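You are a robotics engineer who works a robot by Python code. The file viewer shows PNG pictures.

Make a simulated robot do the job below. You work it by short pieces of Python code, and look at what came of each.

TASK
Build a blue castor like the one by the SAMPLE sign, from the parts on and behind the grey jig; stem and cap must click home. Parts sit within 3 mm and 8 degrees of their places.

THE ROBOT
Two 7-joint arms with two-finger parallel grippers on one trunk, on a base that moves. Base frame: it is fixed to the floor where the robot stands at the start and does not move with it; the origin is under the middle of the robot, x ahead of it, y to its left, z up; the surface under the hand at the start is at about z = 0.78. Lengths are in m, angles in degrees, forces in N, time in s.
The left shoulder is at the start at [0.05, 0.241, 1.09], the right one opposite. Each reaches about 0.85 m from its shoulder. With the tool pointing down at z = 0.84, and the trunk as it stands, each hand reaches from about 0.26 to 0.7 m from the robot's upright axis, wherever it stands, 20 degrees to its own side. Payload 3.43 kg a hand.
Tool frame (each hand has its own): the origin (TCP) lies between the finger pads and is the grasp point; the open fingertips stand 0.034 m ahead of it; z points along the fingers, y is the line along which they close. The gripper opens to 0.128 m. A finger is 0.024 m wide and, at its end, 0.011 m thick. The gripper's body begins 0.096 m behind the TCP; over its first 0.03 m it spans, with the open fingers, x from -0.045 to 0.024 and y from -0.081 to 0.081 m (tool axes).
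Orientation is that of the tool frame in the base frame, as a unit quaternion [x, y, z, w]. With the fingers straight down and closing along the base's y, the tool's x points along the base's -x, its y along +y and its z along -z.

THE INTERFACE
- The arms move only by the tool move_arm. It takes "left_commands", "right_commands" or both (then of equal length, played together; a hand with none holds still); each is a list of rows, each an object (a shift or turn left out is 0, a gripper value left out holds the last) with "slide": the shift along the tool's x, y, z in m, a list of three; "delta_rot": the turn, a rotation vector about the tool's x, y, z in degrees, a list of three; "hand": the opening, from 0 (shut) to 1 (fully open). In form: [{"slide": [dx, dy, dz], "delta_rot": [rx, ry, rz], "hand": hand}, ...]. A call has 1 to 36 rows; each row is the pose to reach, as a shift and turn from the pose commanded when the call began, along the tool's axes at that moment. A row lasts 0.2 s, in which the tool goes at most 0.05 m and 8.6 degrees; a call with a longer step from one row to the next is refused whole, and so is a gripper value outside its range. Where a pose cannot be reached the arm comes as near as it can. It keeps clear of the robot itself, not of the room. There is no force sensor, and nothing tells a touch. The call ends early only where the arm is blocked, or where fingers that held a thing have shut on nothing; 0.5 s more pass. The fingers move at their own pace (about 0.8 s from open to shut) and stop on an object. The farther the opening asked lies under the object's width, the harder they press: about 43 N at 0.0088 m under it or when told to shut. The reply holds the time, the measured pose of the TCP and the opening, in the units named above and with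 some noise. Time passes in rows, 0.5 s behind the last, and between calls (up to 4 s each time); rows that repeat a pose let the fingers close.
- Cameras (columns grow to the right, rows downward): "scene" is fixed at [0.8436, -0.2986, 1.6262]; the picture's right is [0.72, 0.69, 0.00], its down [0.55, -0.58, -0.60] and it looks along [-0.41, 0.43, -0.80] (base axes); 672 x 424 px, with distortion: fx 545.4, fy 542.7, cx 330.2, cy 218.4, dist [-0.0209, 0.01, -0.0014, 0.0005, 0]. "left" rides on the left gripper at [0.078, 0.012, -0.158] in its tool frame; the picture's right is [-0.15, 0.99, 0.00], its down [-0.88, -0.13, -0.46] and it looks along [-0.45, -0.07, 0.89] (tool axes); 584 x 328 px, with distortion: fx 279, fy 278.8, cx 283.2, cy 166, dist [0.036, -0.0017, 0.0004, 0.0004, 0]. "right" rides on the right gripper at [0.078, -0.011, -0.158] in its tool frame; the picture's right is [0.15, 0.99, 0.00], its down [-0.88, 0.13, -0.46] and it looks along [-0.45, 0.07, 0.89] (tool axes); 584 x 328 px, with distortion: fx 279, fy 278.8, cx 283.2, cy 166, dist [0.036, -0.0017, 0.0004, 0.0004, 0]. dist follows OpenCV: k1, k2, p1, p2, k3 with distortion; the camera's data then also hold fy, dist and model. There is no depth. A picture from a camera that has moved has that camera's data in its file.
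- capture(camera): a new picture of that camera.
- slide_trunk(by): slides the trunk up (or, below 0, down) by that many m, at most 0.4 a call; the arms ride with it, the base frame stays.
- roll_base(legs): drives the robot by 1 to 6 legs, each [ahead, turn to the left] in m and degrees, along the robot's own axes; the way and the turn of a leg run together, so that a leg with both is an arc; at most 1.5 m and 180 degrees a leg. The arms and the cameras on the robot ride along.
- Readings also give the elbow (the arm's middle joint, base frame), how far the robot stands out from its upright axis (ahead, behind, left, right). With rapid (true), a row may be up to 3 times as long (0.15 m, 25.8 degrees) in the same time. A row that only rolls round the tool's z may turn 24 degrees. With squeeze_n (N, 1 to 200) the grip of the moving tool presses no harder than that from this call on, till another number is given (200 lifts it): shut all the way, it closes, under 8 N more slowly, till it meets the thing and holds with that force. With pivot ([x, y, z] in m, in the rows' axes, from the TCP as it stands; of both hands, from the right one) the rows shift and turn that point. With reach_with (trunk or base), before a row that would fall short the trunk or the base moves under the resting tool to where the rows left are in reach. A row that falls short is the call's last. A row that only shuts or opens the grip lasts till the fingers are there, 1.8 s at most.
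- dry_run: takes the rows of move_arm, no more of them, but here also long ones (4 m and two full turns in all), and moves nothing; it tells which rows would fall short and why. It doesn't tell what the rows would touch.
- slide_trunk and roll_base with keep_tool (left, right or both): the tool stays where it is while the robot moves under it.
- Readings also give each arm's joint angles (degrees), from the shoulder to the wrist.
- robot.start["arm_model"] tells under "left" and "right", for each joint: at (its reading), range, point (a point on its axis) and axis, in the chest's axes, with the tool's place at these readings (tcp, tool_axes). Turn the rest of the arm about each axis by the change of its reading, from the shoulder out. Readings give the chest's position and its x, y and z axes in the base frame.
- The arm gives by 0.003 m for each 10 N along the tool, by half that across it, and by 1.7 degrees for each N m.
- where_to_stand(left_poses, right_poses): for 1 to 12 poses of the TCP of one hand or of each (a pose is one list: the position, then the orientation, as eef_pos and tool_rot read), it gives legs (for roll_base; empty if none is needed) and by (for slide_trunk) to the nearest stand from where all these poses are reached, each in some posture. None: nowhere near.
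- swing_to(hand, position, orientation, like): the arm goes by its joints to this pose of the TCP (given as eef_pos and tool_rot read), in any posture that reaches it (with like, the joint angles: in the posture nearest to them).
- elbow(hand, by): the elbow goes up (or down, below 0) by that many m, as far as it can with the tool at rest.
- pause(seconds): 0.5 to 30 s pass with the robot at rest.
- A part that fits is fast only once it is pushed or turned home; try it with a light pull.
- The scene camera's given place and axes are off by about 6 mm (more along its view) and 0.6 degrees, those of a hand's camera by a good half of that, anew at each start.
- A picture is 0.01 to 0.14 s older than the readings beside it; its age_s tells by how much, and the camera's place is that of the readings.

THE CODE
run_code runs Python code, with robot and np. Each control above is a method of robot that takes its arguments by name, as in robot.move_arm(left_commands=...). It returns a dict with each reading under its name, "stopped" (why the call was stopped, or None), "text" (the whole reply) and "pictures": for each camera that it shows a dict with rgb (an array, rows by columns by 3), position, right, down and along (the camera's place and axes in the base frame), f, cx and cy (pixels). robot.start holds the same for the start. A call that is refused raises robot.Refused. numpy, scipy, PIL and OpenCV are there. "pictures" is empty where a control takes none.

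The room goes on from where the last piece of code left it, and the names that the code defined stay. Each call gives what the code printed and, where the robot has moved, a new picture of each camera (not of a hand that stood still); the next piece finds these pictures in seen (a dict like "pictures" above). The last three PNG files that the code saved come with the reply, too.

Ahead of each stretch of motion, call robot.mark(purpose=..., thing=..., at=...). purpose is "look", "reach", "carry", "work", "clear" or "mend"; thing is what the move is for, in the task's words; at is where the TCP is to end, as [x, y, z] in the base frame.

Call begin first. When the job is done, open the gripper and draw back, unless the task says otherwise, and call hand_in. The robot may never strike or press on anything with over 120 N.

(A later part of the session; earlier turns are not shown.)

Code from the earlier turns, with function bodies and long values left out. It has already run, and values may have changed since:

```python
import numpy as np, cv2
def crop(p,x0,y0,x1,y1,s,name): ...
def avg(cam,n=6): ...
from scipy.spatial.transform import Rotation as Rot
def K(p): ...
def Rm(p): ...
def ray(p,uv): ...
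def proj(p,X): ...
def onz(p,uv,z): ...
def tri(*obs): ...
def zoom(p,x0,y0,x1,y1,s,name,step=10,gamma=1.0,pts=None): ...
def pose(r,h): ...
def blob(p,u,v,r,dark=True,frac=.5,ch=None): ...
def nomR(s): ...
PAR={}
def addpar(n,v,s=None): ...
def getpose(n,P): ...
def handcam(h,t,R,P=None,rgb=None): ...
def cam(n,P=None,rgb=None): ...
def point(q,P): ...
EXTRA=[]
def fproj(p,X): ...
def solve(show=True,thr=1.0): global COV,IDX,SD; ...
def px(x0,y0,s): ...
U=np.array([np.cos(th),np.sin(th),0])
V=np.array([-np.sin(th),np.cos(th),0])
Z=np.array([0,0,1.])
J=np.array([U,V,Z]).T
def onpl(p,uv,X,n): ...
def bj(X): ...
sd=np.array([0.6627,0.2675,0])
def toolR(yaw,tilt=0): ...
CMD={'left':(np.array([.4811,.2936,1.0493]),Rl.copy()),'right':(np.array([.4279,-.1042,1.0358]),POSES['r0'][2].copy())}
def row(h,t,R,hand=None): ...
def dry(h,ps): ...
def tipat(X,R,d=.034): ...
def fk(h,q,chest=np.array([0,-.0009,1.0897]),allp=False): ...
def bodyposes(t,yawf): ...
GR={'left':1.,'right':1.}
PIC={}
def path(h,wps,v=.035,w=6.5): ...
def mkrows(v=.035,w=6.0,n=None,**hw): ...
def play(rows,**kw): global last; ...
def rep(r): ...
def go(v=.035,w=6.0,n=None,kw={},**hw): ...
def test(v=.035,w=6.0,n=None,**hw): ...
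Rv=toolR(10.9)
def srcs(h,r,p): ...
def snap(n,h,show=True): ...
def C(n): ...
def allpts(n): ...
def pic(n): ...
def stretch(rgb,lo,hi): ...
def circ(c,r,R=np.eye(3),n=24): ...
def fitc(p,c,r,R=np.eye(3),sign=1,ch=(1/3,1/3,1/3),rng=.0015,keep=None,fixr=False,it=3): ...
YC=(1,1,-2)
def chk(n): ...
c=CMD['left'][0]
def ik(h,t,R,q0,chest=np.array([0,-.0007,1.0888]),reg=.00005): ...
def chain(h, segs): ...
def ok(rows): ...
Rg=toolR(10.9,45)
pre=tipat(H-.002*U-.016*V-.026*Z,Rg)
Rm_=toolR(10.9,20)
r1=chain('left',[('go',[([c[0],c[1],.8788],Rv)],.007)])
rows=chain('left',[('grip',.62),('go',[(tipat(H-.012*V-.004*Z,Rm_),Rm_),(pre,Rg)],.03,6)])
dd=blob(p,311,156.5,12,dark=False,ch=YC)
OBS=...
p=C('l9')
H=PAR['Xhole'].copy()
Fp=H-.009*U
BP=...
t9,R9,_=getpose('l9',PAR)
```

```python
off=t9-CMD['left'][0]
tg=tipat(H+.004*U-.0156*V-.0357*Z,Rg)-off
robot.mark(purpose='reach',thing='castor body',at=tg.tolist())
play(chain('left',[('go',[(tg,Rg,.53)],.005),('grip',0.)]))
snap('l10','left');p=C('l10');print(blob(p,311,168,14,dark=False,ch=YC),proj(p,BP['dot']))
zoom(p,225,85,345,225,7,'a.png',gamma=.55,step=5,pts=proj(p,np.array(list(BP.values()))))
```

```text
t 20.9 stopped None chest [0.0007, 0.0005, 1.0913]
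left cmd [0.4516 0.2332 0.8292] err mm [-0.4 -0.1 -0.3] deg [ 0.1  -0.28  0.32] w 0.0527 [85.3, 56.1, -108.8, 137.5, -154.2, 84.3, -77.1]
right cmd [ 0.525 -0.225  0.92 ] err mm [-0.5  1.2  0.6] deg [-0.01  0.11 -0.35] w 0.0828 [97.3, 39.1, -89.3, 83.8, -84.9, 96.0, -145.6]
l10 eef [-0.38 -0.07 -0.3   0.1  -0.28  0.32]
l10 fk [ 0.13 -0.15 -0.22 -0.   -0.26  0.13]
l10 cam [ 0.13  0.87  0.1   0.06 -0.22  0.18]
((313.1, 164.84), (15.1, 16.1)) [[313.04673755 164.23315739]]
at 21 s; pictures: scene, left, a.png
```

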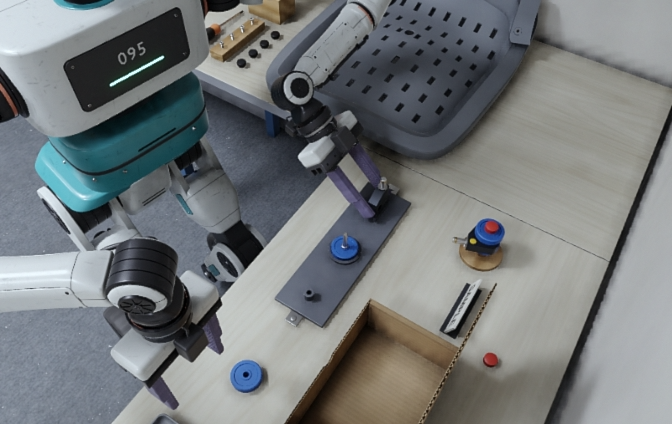

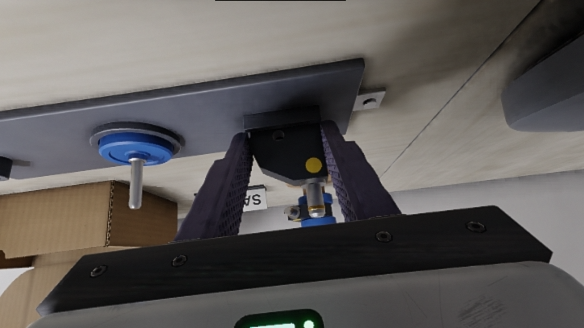

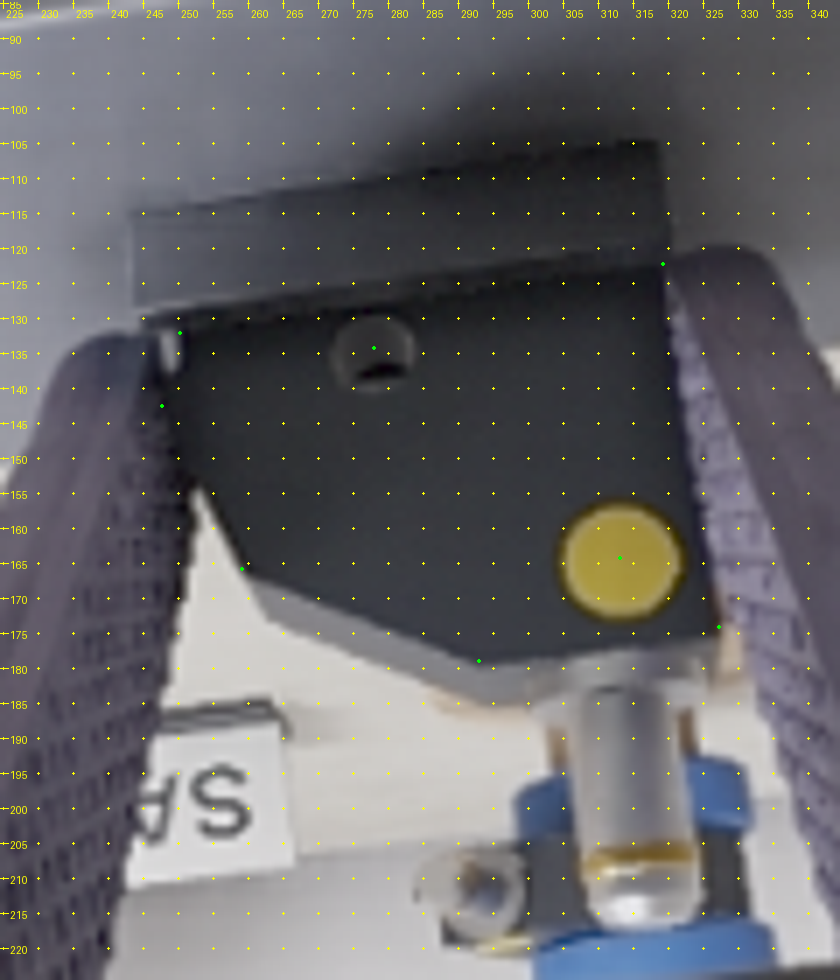

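```python
OBS+=[('l10','dot',(313.1,164.84),.7)]
t10,R10,_=getpose('l10',PAR)
HT=R10.T@(BP['hole']+.0004*Z-t10);NB=R10.T@U;HB=HT+.018*NB;print(HT,NB)
Rf=toolR(90,-45);AX=PAR['Xaxtop'].copy()
def at(X,R,loc): return np.array(X)-R@loc
h0=t10+R10@HB;Ra=toolR(16,36);Rb=toolR(50,-2)
endp=at(AX+[0,.046,.014],Rf,HB)
robot.mark(purpose='carry',thing='castor body',at=at(AX-.032*Z,Rf,HB).tolist())
rows=chain('left',[('go',[(CMD['left'][0]+.025*Z,Rg),(at(h0+[.006,-.004,.05],Ra,HB),Ra),(at([.493,.205,.872],Rb,HB),Rb),(endp,Rf)],.012,6.5)])
if ok(rows):
    play(rows);snap('l11','left');p=C('l11')
    zoom(p,205,20,365,225,5,'a.png',gamma=.55,step=10,pts=allpts('l11'))
    print(blob(p,313,165,14,dark=False,ch=YC))
```

```text
[ 0.00906368 -0.00390526  0.02496277] [-0.7038767  -0.00362654  0.71031292]
every row is in reach
t 26.1 stopped None chest [-0.0001, -0.0002, 1.0929]
left cmd [0.4894 0.194  0.8848] err mm [-1.   0.4 -1. ] deg [-0.23 -0.06 -0.15] w 0.0527 [74.3, 59.1, -75.6, 90.6, -57.2, 69.6, -67.0]
right cmd [ 0.525 -0.225  0.92 ] err mm [-0.5  1.2  0.6] deg [-0.01  0.11 -0.35] w 0.0828 [97.2, 39.1, -89.3, 83.8, -84.9, 95.9, -145.6]
l11 eef [-1.04  0.4  -1.05 -0.23 -0.06 -0.15]
l11 fk [-0.08  0.55  1.16 -0.25 -0.09 -0.07]
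l11 cam [ 1.01  2.63  0.08 -0.3  -0.   -0.16]
((313.09, 164.82), (15.0, 15.9))
at 26 s; pictures: scene, left, a.png
```

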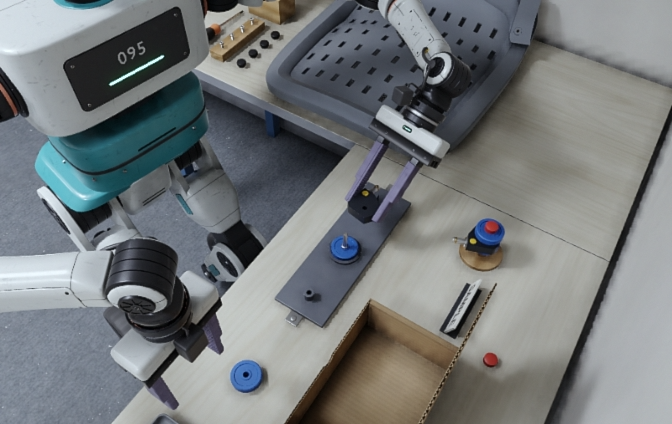

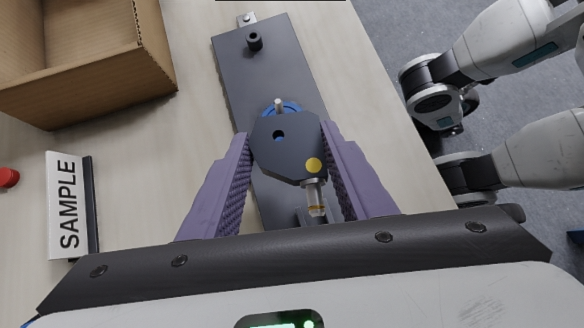

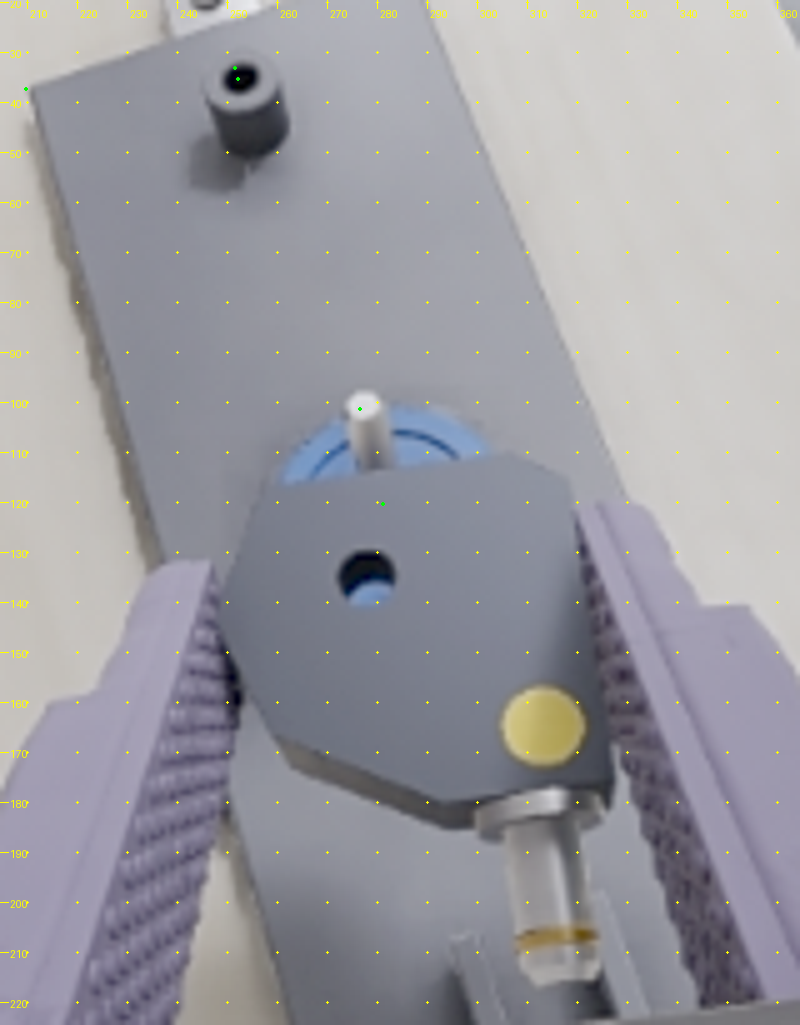

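```python
PIC['S11']=avg('scene',4)['rgb'];s=cam('S',rgb=PIC['S11']);p=C('l11');t,R,_=getpose('l11',PAR)
ht=fitc(p,t+R@HT,.0045,keep=lambda u,v:v<138);ho=fitc(p,PAR['Xholder'],.0045)
hb=fitc(p,t+R@HB,.0045,sign=-1,ch=(0,0,1),keep=lambda u,v:v<138.3,fixr=True)
DT=R10.T@(BP['dot']-t10)
sh=blob(s,*proj(s,t+R@HT)[0],4);sd=blob(s,*proj(s,t+R@DT)[0],6,dark=False,ch=YC);print(sh,sd)
addpar('Hhole',HT);addpar('Hdot',DT)
OBS+=[('l11','holder',ho,.25),('l11','axtop',(277.5,100.7),.35),('l11',('held','l11','hole'),ht,.2),('l11',('held','l11','dot'),(313.09,164.82),.2),('S',('held','l11','hole'),sh[0],.3),('S',('held','l11','dot'),sd[0],.3),('l11','c_fr',(210.7,37),.8)]
EXTRA.append(lambda P:(point(('held','l10','dot'),P)-P['Xdot'])/.0006)
EXTRA.append(lambda P:[((P['Hhole']-P['Hdot'])@NB-.0002)/.0003])
solve()
p=C('l11');t,R,_=getpose('l11',PAR);HT=PAR['Hhole'].copy()
HB=R.T@(onpl(p,hb,t+R@(HT+.018*NB),R@NB)-t);print(HB,HT+.018*NB,'axis',R@NB)
print('hole->axle',((PAR['Xaxtop']-t-R@HB)*1000).round(2),'off',((t-CMD['left'][0])*1000).round(2))
zoom(p,255,92,305,152,17,'a.png',gamma=.7,step=5,pts=proj(p,np.vstack([circ(t+R@HT,.0045),circ(t+R@HB,.0045),circ(PAR['Xaxtop'],.003)])))
zoom(p,0,0,200,270,4,'b.png',gamma=.7,step=10)
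```

```text
circle [277.83 134.79] r 4.26 n 34 rms 0.05 c [493.4 171.1 873.8]
  circle [252.72  35.28] r 4.38 n 48 rms 0.05 c [514.   11.3 803.6]
Traceback (most recent call last):
  File "code30", line 4, in <module>
    hb=fitc(p,t+R@HB,.0045,sign=-1,ch=(0,0,1),keep=lambda u,v:v<138.3,fixr=True)
  File "code19", line 12, in fitc
    P2=np.array(P2);o=least_squares(lambda x:np.linalg.norm(P2-x[:2],axis=1)-(r if fixr else x[2]),[0,0,r],loss='cauchy',f_scale=.0002,x_scale=.001)
                      ~~~~~~~~~~~~~^^^^^^^^^^^^^^^^^^^^^^^^^^^^^^^^^^^^^^^^^^^^^^^^^^^^^^^^^^^^^^^^^^^^^^^^^^^^^^^^^^^^^^^^^^^^^^^^^^^^^^^^^^^^^^^^^
  File "code19", line 12, in <lambda>
    P2=np.array(P2);o=least_squares(lambda x:np.linalg.norm(P2-x[:2],axis=1)-(r if fixr else x[2]),[0,0,r],loss='cauchy',f_scale=.0002,x_scale=.001)
                                                            ~~^~~~~~
ValueError: operands could not be broadcast together with shapes (0,) (2,)
at 26 s; pictures: none, as the robot has not moved
```

```python
DT=R10.T@(BP['dot']-t10)
sh=blob(s,*proj(s,t+R@HT)[0],4);sd=blob(s,*proj(s,t+R@DT)[0],6,dark=False,ch=YC);print(sh,sd)
addpar('Hhole',HT);addpar('Hdot',DT)
OBS+=[('l11','holder',ho,.25),('l11','axtop',(277.5,100.7),.35),('l11',('held','l11','hole'),ht,.2),('l11',('held','l11','dot'),(313.09,164.82),.2),('S',('held','l11','hole'),sh[0],.3),('S',('held','l11','dot'),sd[0],.3),('l11','c_fr',(210.7,37),.8)]
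EXTRA.append(lambda P:(point(('held','l10','dot'),P)-P['Xdot'])/.0006)
EXTRA.append(lambda P:[((P['Hhole']-P['Hdot'])@NB-.0002)/.0003])
solve()
p=C('l11');t,R,_=getpose('l11',PAR);HT=PAR['Hhole'].copy();HB=HT+.018*NB
print('axis',R@NB,'hole->axle',((PAR['Xaxtop']-t-R@HB)*1000).round(2),'off',((t-CMD['left'][0])*1000).round(2))
zoom(p,255,92,305,152,17,'a.png',gamma=.7,step=5,pts=proj(p,np.vstack([circ(t+R@HT,.0043),circ(t+R@HB,.0043),circ(PAR['Xaxtop'],.003)])))
zoom(p,0,0,200,270,4,'b.png',gamma=.7,step=10)
```

```text
((364.13, 207.49), (3.3, 4.4)) ((364.99, 192.72), (5.4, 6.4))
cost 47.6 n 171
scene [ 3.   4.  -1.7 -0.4  9.3 -9.8] +- [3.4 3.4 1.8 3.6 3.6 2. ]
left [-2.3  2.4 -7.4  1.7  3.7  4.1] +- [0.3 0.6 0.7 2.2 1.5 1.2]
right [ 1.   0.2 -6.  -2.8 -0.5 -1.1] +- [0.4 0.6 0.7 2.2 1.7 1.3]
fing [11.7  0.7 33.5] +- [0.1 0.2 0.6]
scr [  22.5   29.6   54.1 -104.6] +- [1.3 0.7 1.2 1.5]
Xc_nr [473.  -31.6 786.6] +- [0.6 0.6 0.8]
Xc_fr [569.3 -13.3 786.6] +- [0.7 0.8 0.8]
Xc_nl [413.3 281.  786.6] +- [0.8 0.8 0.8]
Xc_fl [509.3 299.4 786.6] +- [0.9 0.9 0.8]
Xhole [468.4 252.7 840.4] +- [0.4 0.4 0.7]
Xaxtop [493.1 123.8 841.9] +- [0.4 0.3 0.6]
Xstemtop [514.4  11.1 827.9] +- [0.4 0.3 1. ]
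Xwheel [ 543.7 -157.8  793.2] +- [0.5 0.5 0.8]
Xcollar [514.5  11.1 807. ] +- [0.4 0.4 1. ]
Xaxbase [493.1 123.8 805.5] +- [0.4 0.3 0.7]
Xholder [514.5  11.2 803.8] +- [0.3 0.3 0.6]
Xdot [459.1 253.  831.4] +- [0.4 0.3 0.6]
Hhole [ 9.1 -4.  24.8] +- [0.3 0.2 0.7]
Hdot [-9.5 17.9  6.3] +- [0.4 0.2 0.7]
axis [ 0.00483382 -0.00915565 -0.9999464 ] hole->axle [ -0.7  -47.34 -13.95] off [0.33 1.28 0.07]
at 26 s; pictures: a.png, b.png
```

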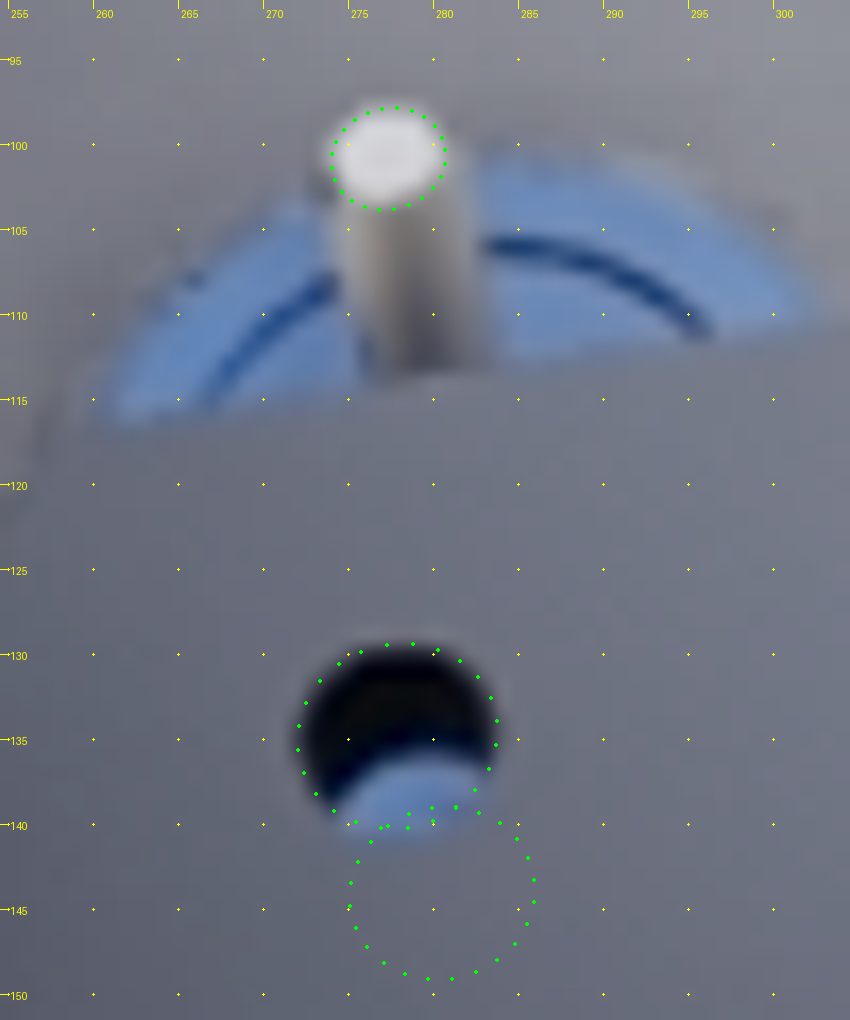

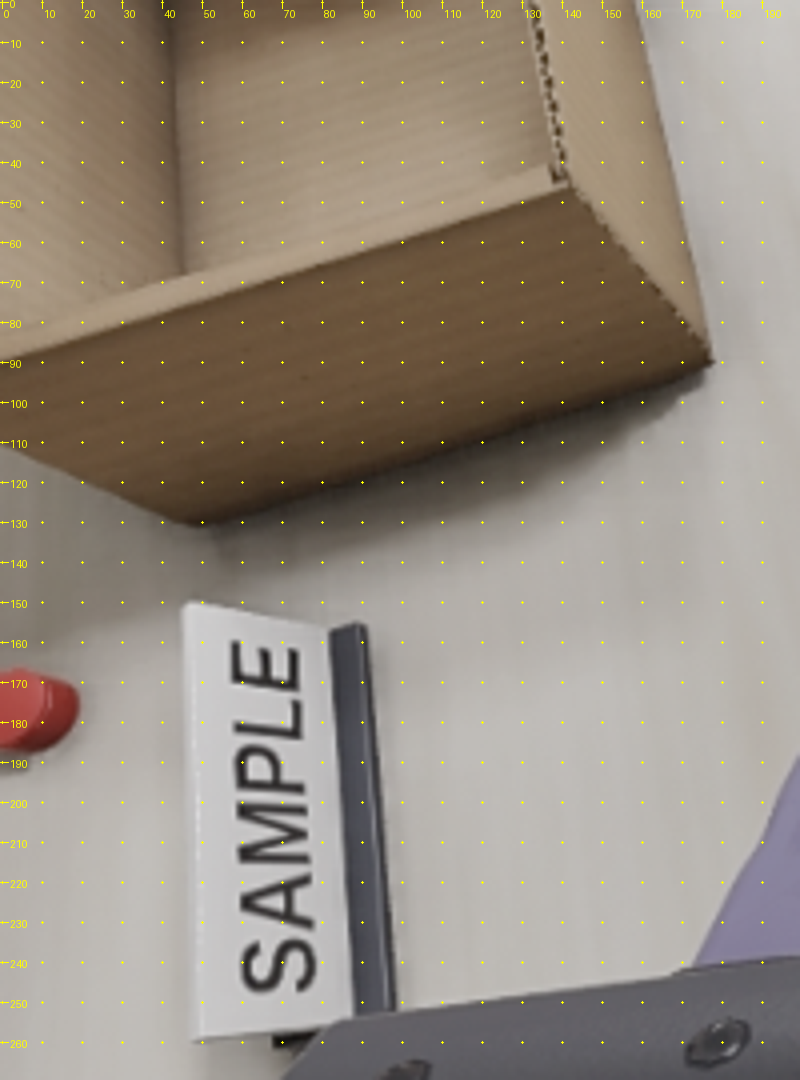

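```python
HM=HT+.012*NB
dR=Rot.from_rotvec(np.cross(R@NB,-Z)).as_matrix();Rf2=dR@CMD['left'][1];off=t-CMD['left'][0];AX=PAR['Xaxtop'].copy()
tg=AX+.003*Z-dR@R@HB-off
go(v=.012,left=[(tg+[0,.006,.008],Rf2),(tg,Rf2)])
def chk2(n):
    global t,R,p
    snap(n,'left',False);p=C(n);ho=fitc(p,onz(p,blob(p,*proj(p,PAR['Xholder'])[0],6)[0],PAR['Xholder'][2]),.0045)
    PIC['S'+n]=avg('scene',4)['rgb'];s=cam('S',rgb=PIC['S'+n]);t,R,_=getpose(n,PAR)
    sh=blob(s,*proj(s,t+R@HT)[0],4);sd=blob(s,*proj(s,t+R@PAR['Hdot'])[0],6,dark=False,ch=YC);print(sh,sd,blob(p,313,165,14,dark=False,ch=YC))
    return [(n,'holder',ho,.2),('S',('held',n,'hole'),sh[0],.25),('S',('held',n,'dot'),sd[0],.25)]
OBS+=chk2('l12');solve(False)
p=C('l12');t,R,_=getpose('l12',PAR);HT=PAR['Hhole'].copy();HM=HT+.012*NB;HB=HT+.018*NB
print('axis',R@NB,'hole->axle',((PAR['Xaxtop']-t-R@HM)*1000).round(2),'off',((t-CMD['left'][0])*1000).round(2))
zoom(p,245,102,315,162,15,'a.png',gamma=.7,step=5,pts=proj(p,np.vstack([circ(t+R@HM,.0043),circ(PAR['Xaxtop'],.003)])))
```

```text
t 27.9 stopped None chest [-0.0001, -0.0006, 1.0901]
left cmd [0.4889 0.1464 0.8741] err mm [-1.2  1.3 -0.4] deg [-0.35 -0.02 -0.02] w 0.0527 [76.1, 54.5, -79.6, 93.2, -59.7, 64.2, -61.3]
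right cmd [ 0.525 -0.225  0.92 ] err mm [-0.5  1.3  0.6] deg [-0.01  0.11 -0.23] w 0.0828 [97.4, 39.0, -89.2, 83.7, -84.8, 96.1, -145.6]
  circle [252.23  63.  ] r 4.48 n 48 rms 0.09 c [514.3  11.6 803.8]
((344.86, 226.91), (3.6, 4.3)) ((346.08, 211.26), (5.6, 6.4)) ((313.08, 164.82), (15.0, 15.8))
cost 48.1 n 177
axis [-0.00181437 -0.00144106 -0.99999732] hole->axle [ 0.65  0.45 -8.41] off [-0.32  0.97 -0.52]
at 28 s; pictures: scene, left, a.png
```

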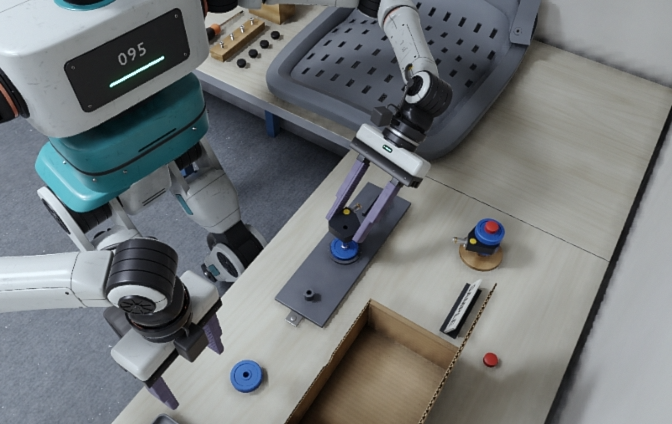

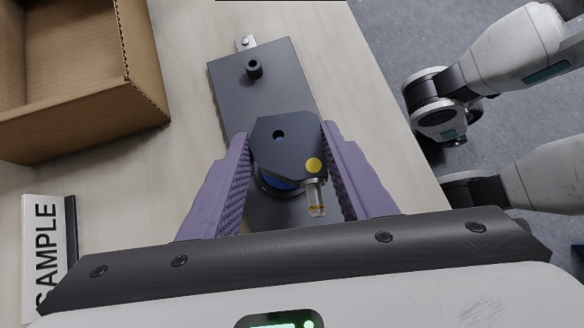

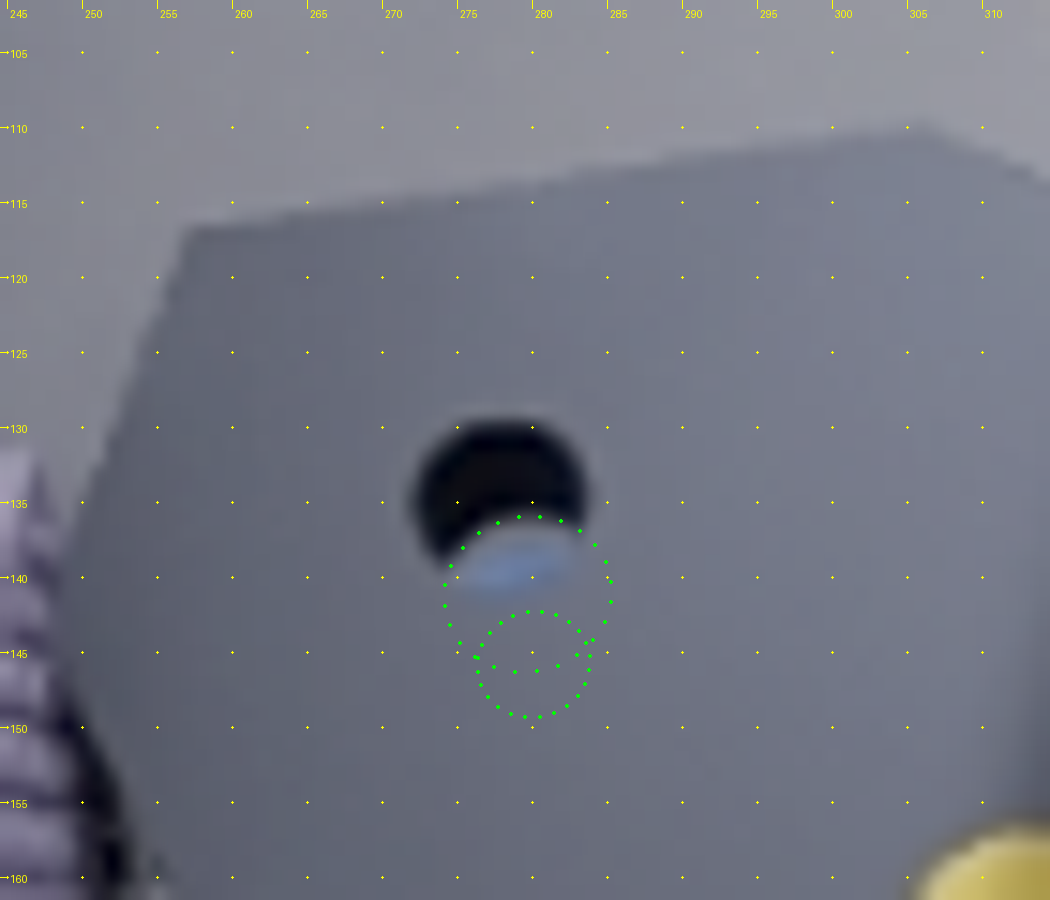

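```python
c=CMD['left'][0];d=np.array([.0006,.0004,0])
go(v=.004,left=[(c+d-.002*Z,Rf2),(c+d-.016*Z,Rf2)])
o=chk2('l13');OBS+=o;solve(False)
p=C('l13');t,R,_=getpose('l13',PAR)
print('axis',R@NB,'hole->axle',((PAR['Xaxtop']-t-R@HM)*1000).round(2),'off',((t-CMD['left'][0])*1000).round(2))
zoom(p,245,102,315,162,15,'a.png',gamma=.7,step=5,pts=proj(p,np.vstack([circ(PAR['Xaxtop'],.003)])))
```

```text
t 29.8 stopped None chest [-0.0001, -0.0006, 1.09]
left cmd [0.4895 0.1468 0.8581] err mm [-0.9 -0.3 -0.5] deg [-0.14 -0.23 -0.11] w 0.0527 [74.5, 54.3, -80.0, 92.8, -60.6, 62.9, -62.6]
right cmd [ 0.525 -0.225  0.92 ] err mm [-0.5  1.2  0.6] deg [-0.01  0.11 -0.35] w 0.0828 [97.4, 39.0, -89.2, 83.7, -84.8, 96.1, -145.6]
  circle [249.97  51.16] r 4.53 n 48 rms 0.05 c [514.6  10.9 803.7]
((345.35, 231.91), (3.5, 4.6)) ((346.42, 216.6), (5.4, 6.3)) ((313.09, 164.81), (15.0, 15.8))
cost 50.1 n 183
axis [ 0.00290611  0.00442052 -0.99998601] hole->axle [-0.4  -0.29  7.46] off [ 0.03  1.15 -0.23]
at 30 s; pictures: scene, left, a.png
```

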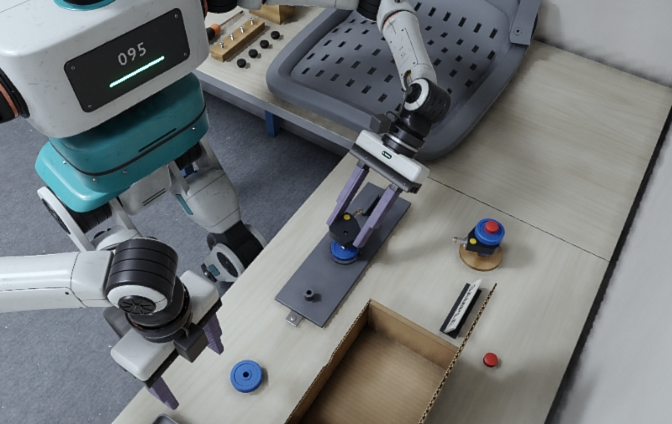

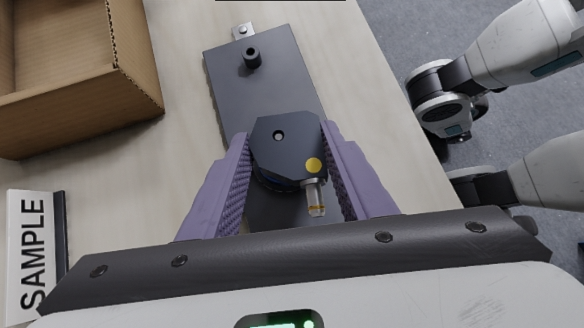

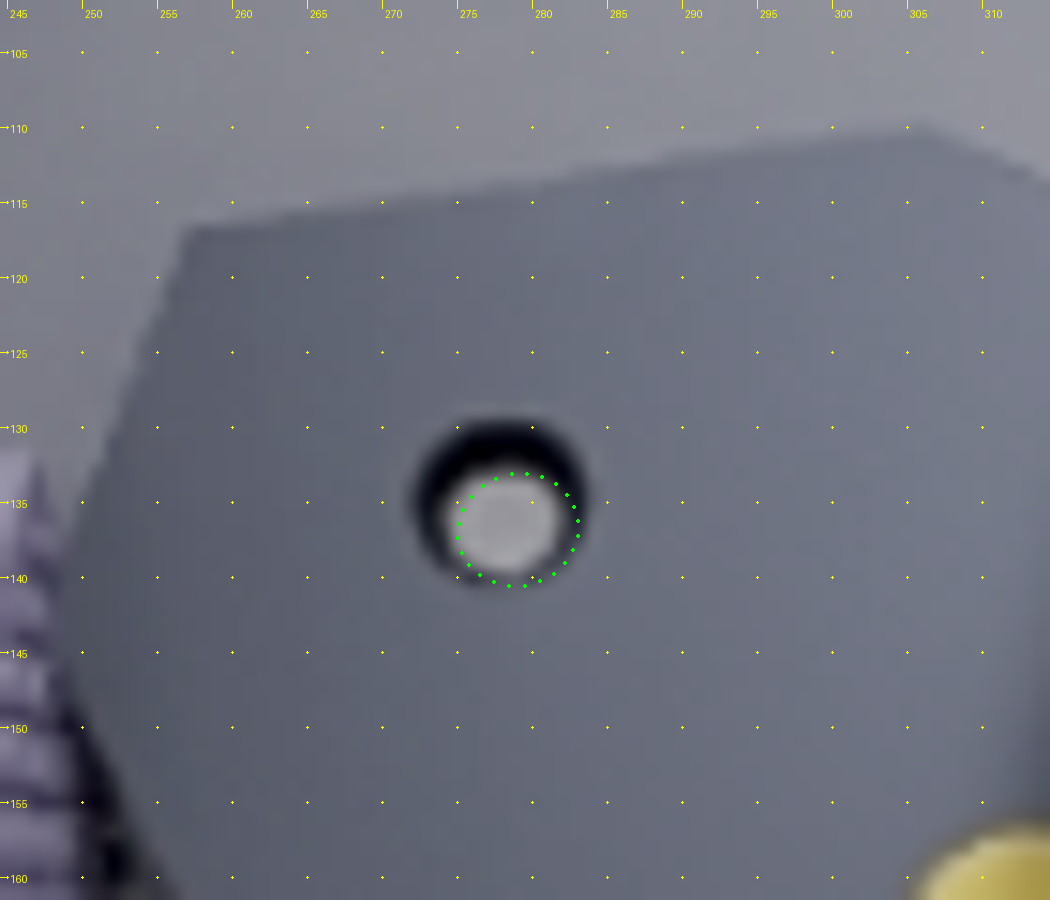

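```python
low=min((t+R@np.array([sx*.012,sy*.027,.034]))[2] for sx in(-1,1) for sy in(-1,1));print('finger corner z',low,'lower face',(t+R@HB)[2])
c=CMD['left'][0];dz=low-.8008
go(v=.006,left=[(c-dz*Z,Rf2)])
o=chk2('l14');OBS+=o;zoom(p,225,85,345,225,7,'a.png',gamma=.7,step=5,pts=proj(p,circ(PAR['Xaxtop'],.003)))
if last['stopped'] is None and abs(last['left_eef_pos'][2]-CMD['left'][0][2])<.002:
    robot.mark(purpose='clear',thing='castor body',at=CMD['left'][0].tolist())
    play(chain('left',[('grip',.6)]))
    o=chk2('l15');zoom(p,225,85,345,225,7,'b.png',gamma=.7,step=5,pts=proj(p,circ(PAR['Xaxtop'],.003)))
```

```text
finger corner z 0.8252173635076168 lower face 0.8284478998186183
t 31.4 stopped None chest [-0.0002, -0.0006, 1.0901]
left cmd [0.4895 0.1468 0.8337] err mm [-1.3  0.4 -0.4] deg [-0.06 -0.22 -0.29] w 0.0527 [71.9, 53.6, -80.4, 91.6, -61.2, 61.1, -64.8]
right cmd [ 0.525 -0.225  0.92 ] err mm [-0.5  1.2  0.7] deg [-0.01  0.11 -0.35] w 0.0828 [97.4, 39.0, -89.2, 83.7, -84.8, 96.1, -145.6]
  circle [244.64  33.97] r 4.58 n 48 rms 0.05 c [513.5  11.5 803.7]
((347.41, 239.51), (4.9, 8.3)) ((345.86, 224.52), (5.5, 6.3)) ((313.05, 164.81), (15.0, 15.8))
t 32.2 stopped None chest [-0.0002, -0.0006, 1.09]
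left cmd [0.4895 0.1468 0.8337] err mm [-0.7  0.9 -1.5] deg [ 0.27  0.02 -0.12] w 0.077 [72.1, 53.6, -80.6, 91.6, -61.4, 61.4, -64.4]
right cmd [ 0.525 -0.225  0.92 ] err mm [-0.6  1.2  0.6] deg [-0.01  0.11 -0.35] w 0.0828 [97.4, 39.0, -89.2, 83.7, -84.8, 96.1, -145.6]
  circle [243.34  31.62] r 4.52 n 48 rms 0.07 c [513.5  11.3 803.7]
((353.3, 236.08), (7.4, 20.1)) ((345.79, 224.98), (5.3, 6.5)) ((313.72, 166.6), (15.2, 16.0))
at 32 s; pictures: scene, left, a.png, b.png
```

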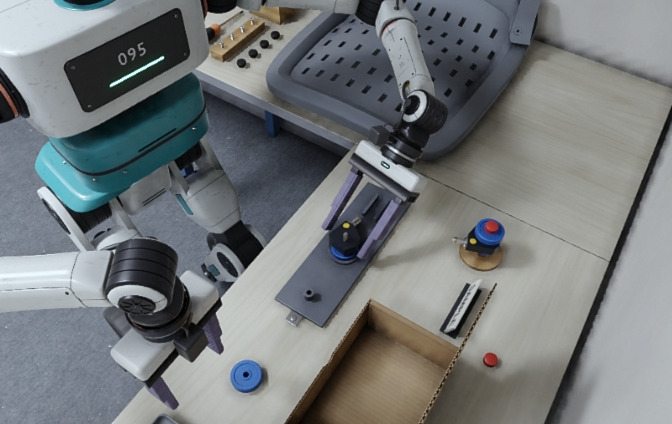

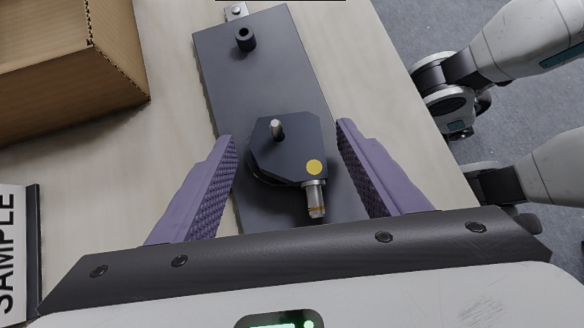

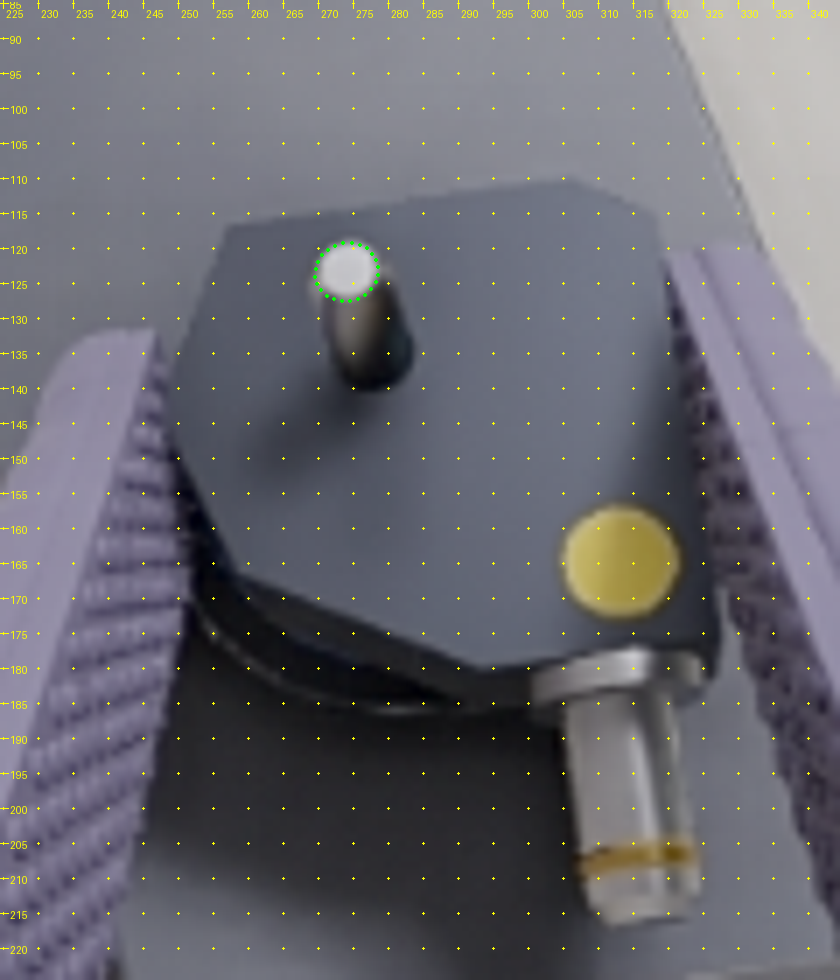

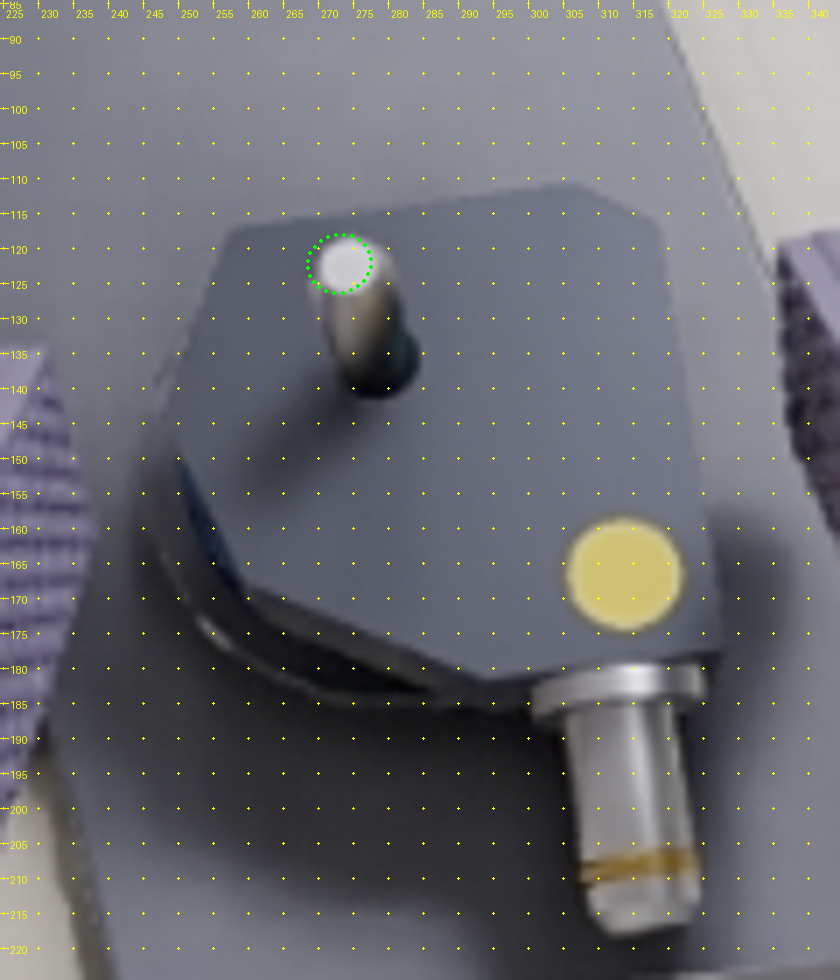

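```python
OBS=[o_ for o_ in OBS if o_[1]!=('held','l14','hole')]+[o[0],('l15','axtop',(274.0,122.3),.4),('l14','axtop',(274.0,123.0),.5)]
solve(False);S=cam('S')
print('dot',tri((S,(345.79,224.98)),(C('l15'),(313.72,166.6))),'before',tri((S,(345.86,224.52)),(C('l14'),(313.05,164.81))),PAR['Xaxtop'])
p=C('l11');print('box fl top',tri((S,(370,298)),(p,(141,44))),'fl bottom',tri((C('r0'),(354,201.5)),(p,(177.5,90))))
print('back-left bottom',onz(p,(47,131),.78))
print('sign top',tri((S,(455.5,328.5)),(p,(45.5,150))),tri((S,(481,278.5)),(p,(47.5,259))))
RC=(2,-1,-1)
for z in(.790,.792,.794):
    X=onz(S,(490.4,358.3),z);print(X,proj(p,[X,X-[.012,0,0],X-[0,.012,0]]).round(1).tolist())
X=onz(S,(490.4,358.3),.792);cc=np.vstack([circ(X,.012),circ([X[0],X[1],.78],.012)])
zoom(p,0,155,40,195,18,'a.png',step=5,pts=proj(p,cc));zoom(S,475,345,505,375,24,'b.png',step=5,pts=proj(S,cc))
zoom(C('l10'),0,150,220,328,5,'c.png',gamma=.7)
```

```text
cost 56.9 n 193
dot (array([0.4707, 0.1511, 0.82  ]), [array([-0., -0.]), array([-0.,  0.])]) before (array([0.4715, 0.1501, 0.8232]), [array([-0., -0.]), array([-0.1,  0.1])]) [0.49307734 0.12370991 0.84192923]
box fl top (array([0.613 , 0.0514, 0.8563]), [array([-0.3, -0.1]), array([-0.5,  0.3])]) fl bottom (array([0.6124, 0.0526, 0.7827]), [array([-0.1,  0.3]), array([0.5, 0.1])])
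back-left bottom [0.77191054 0.08021113 0.78      ]
sign top (array([0.7361, 0.1242, 0.8137]), [array([-1. ,  0.2]), array([-1.6,  1. ])]) (array([0.713 , 0.2317, 0.8154]), [array([-0.2,  0.1]), array([-0.5,  0.4])])
[0.80566146 0.13440063 0.79      ] [[0.2, 176.3], [11.0, 174.8], [2.5, 165.9]]
[0.80576708 0.13336079 0.792     ] [[-1.7, 174.9], [9.2, 173.4], [0.7, 164.5]]
[0.8058727  0.13232094 0.794     ] [[-3.7, 173.5], [7.3, 172.0], [-1.2, 163.0]]
at 32 s; pictures: a.png, b.png, c.png
```

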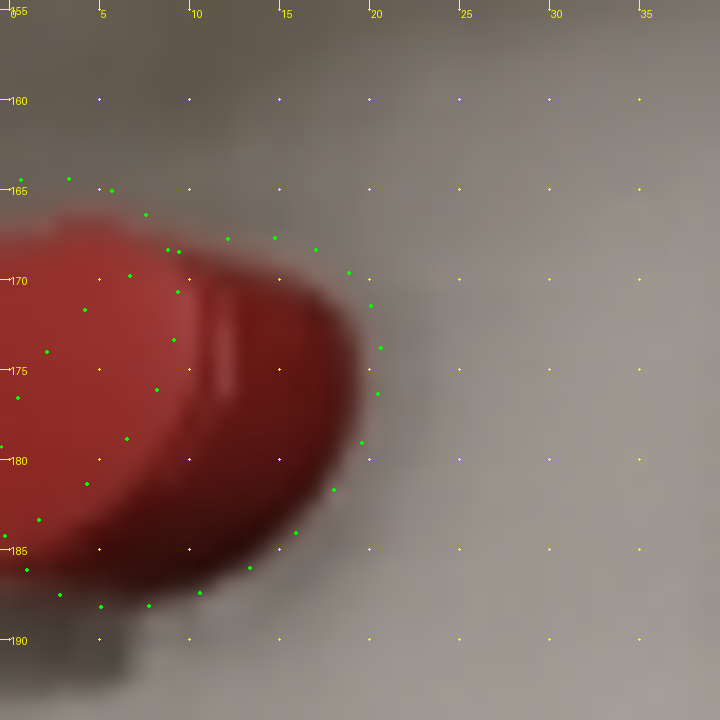

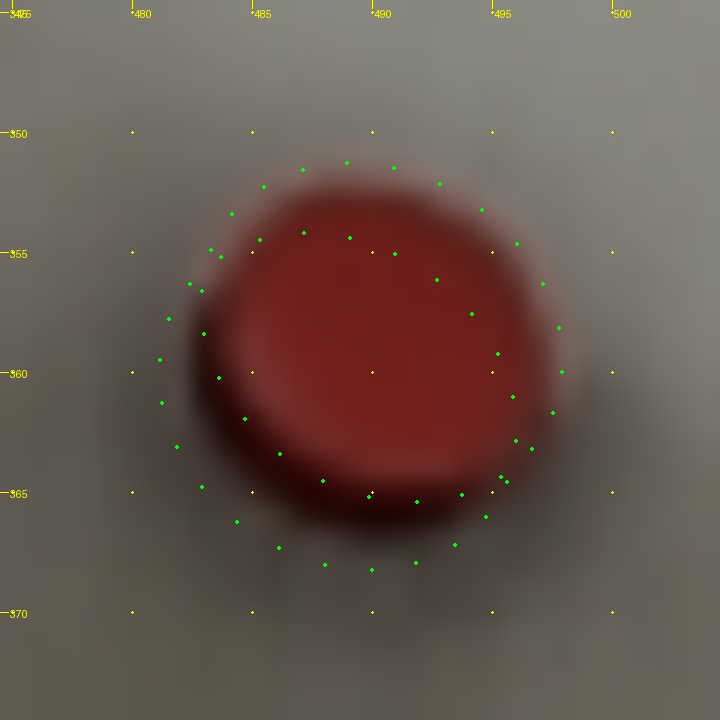

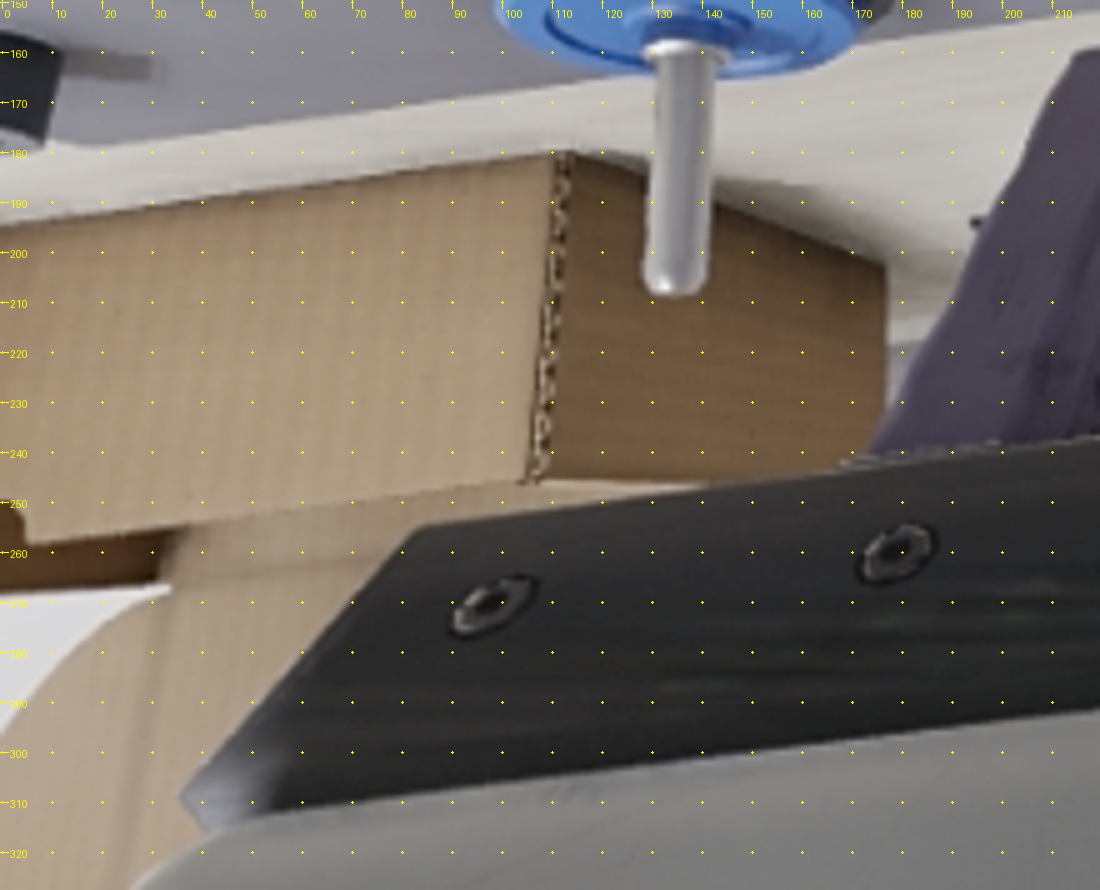

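```python
o_,d1=ray(S,(495.5,283));_,d2=ray(S,(420.5,422));nL=np.cross(d1,d2);nL/=np.linalg.norm(nL);nL*=np.sign(nL[0]);print(nL,np.degrees(np.arctan2(nL[1],nL[0])))
B0=np.array([.770,.080,0])
def bx(X): return ((X-B0)@J*1000).round(0)
p=C('l10')
for uv in[(33,267.5),(20,272),(10,281),(0,295),(30,290),(24,325),(34,255)]:print(uv,bx(onpl(p,uv,o_,nL)))
print('back-left bottom',tri((C('l11'),(47,131)),(p,(176.5,202.5))))
print('front right',bx(np.array([0.6604,-0.1925,0.78])),'front left',bx(np.array([.6125,.052,.78])),'cap',bx(np.array([.8055,.134,.79])))
for z in(.9,.95,.98,1.0,1.03):print(bx(onz(S,(496,283),z)))
zoom(C('l9'),0,150,220,328,5,'a.png',gamma=.7)
zoom(C('l12'),0,0,200,328,3,'b.png',gamma=.7,step=20)
zoom(S,400,265,520,424,6,'c.png',gamma=.8)
```

```text
[ 0.98197124  0.1886843  -0.01143333] 10.876730908868117
(33, 267.5) [  -2. -235.  857.]
(20, 272) [  -2. -256.  861.]
(10, 281) [  -2. -270.  873.]
(0, 295) [  -2. -282.  892.]
(30, 290) [  -2. -234.  890.]
(24, 325) [  -1. -234.  939.]
(34, 255) [  -2. -237.  837.]
back-left bottom (array([0.772 , 0.0805, 0.7798]), [array([0. , 0.3]), array([-0.2,  0.1])])
front right [-159. -247.  780.] front left [-160.    2.  780.] cap [ 45.  46. 790.]
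[ -1. 108. 900.]
[ -0.  74. 950.]
[ -0.  53. 980.]
[   0.   40. 1000.]
[   0.   19. 1030.]
at 32 s; pictures: a.png, b.png, c.png
```

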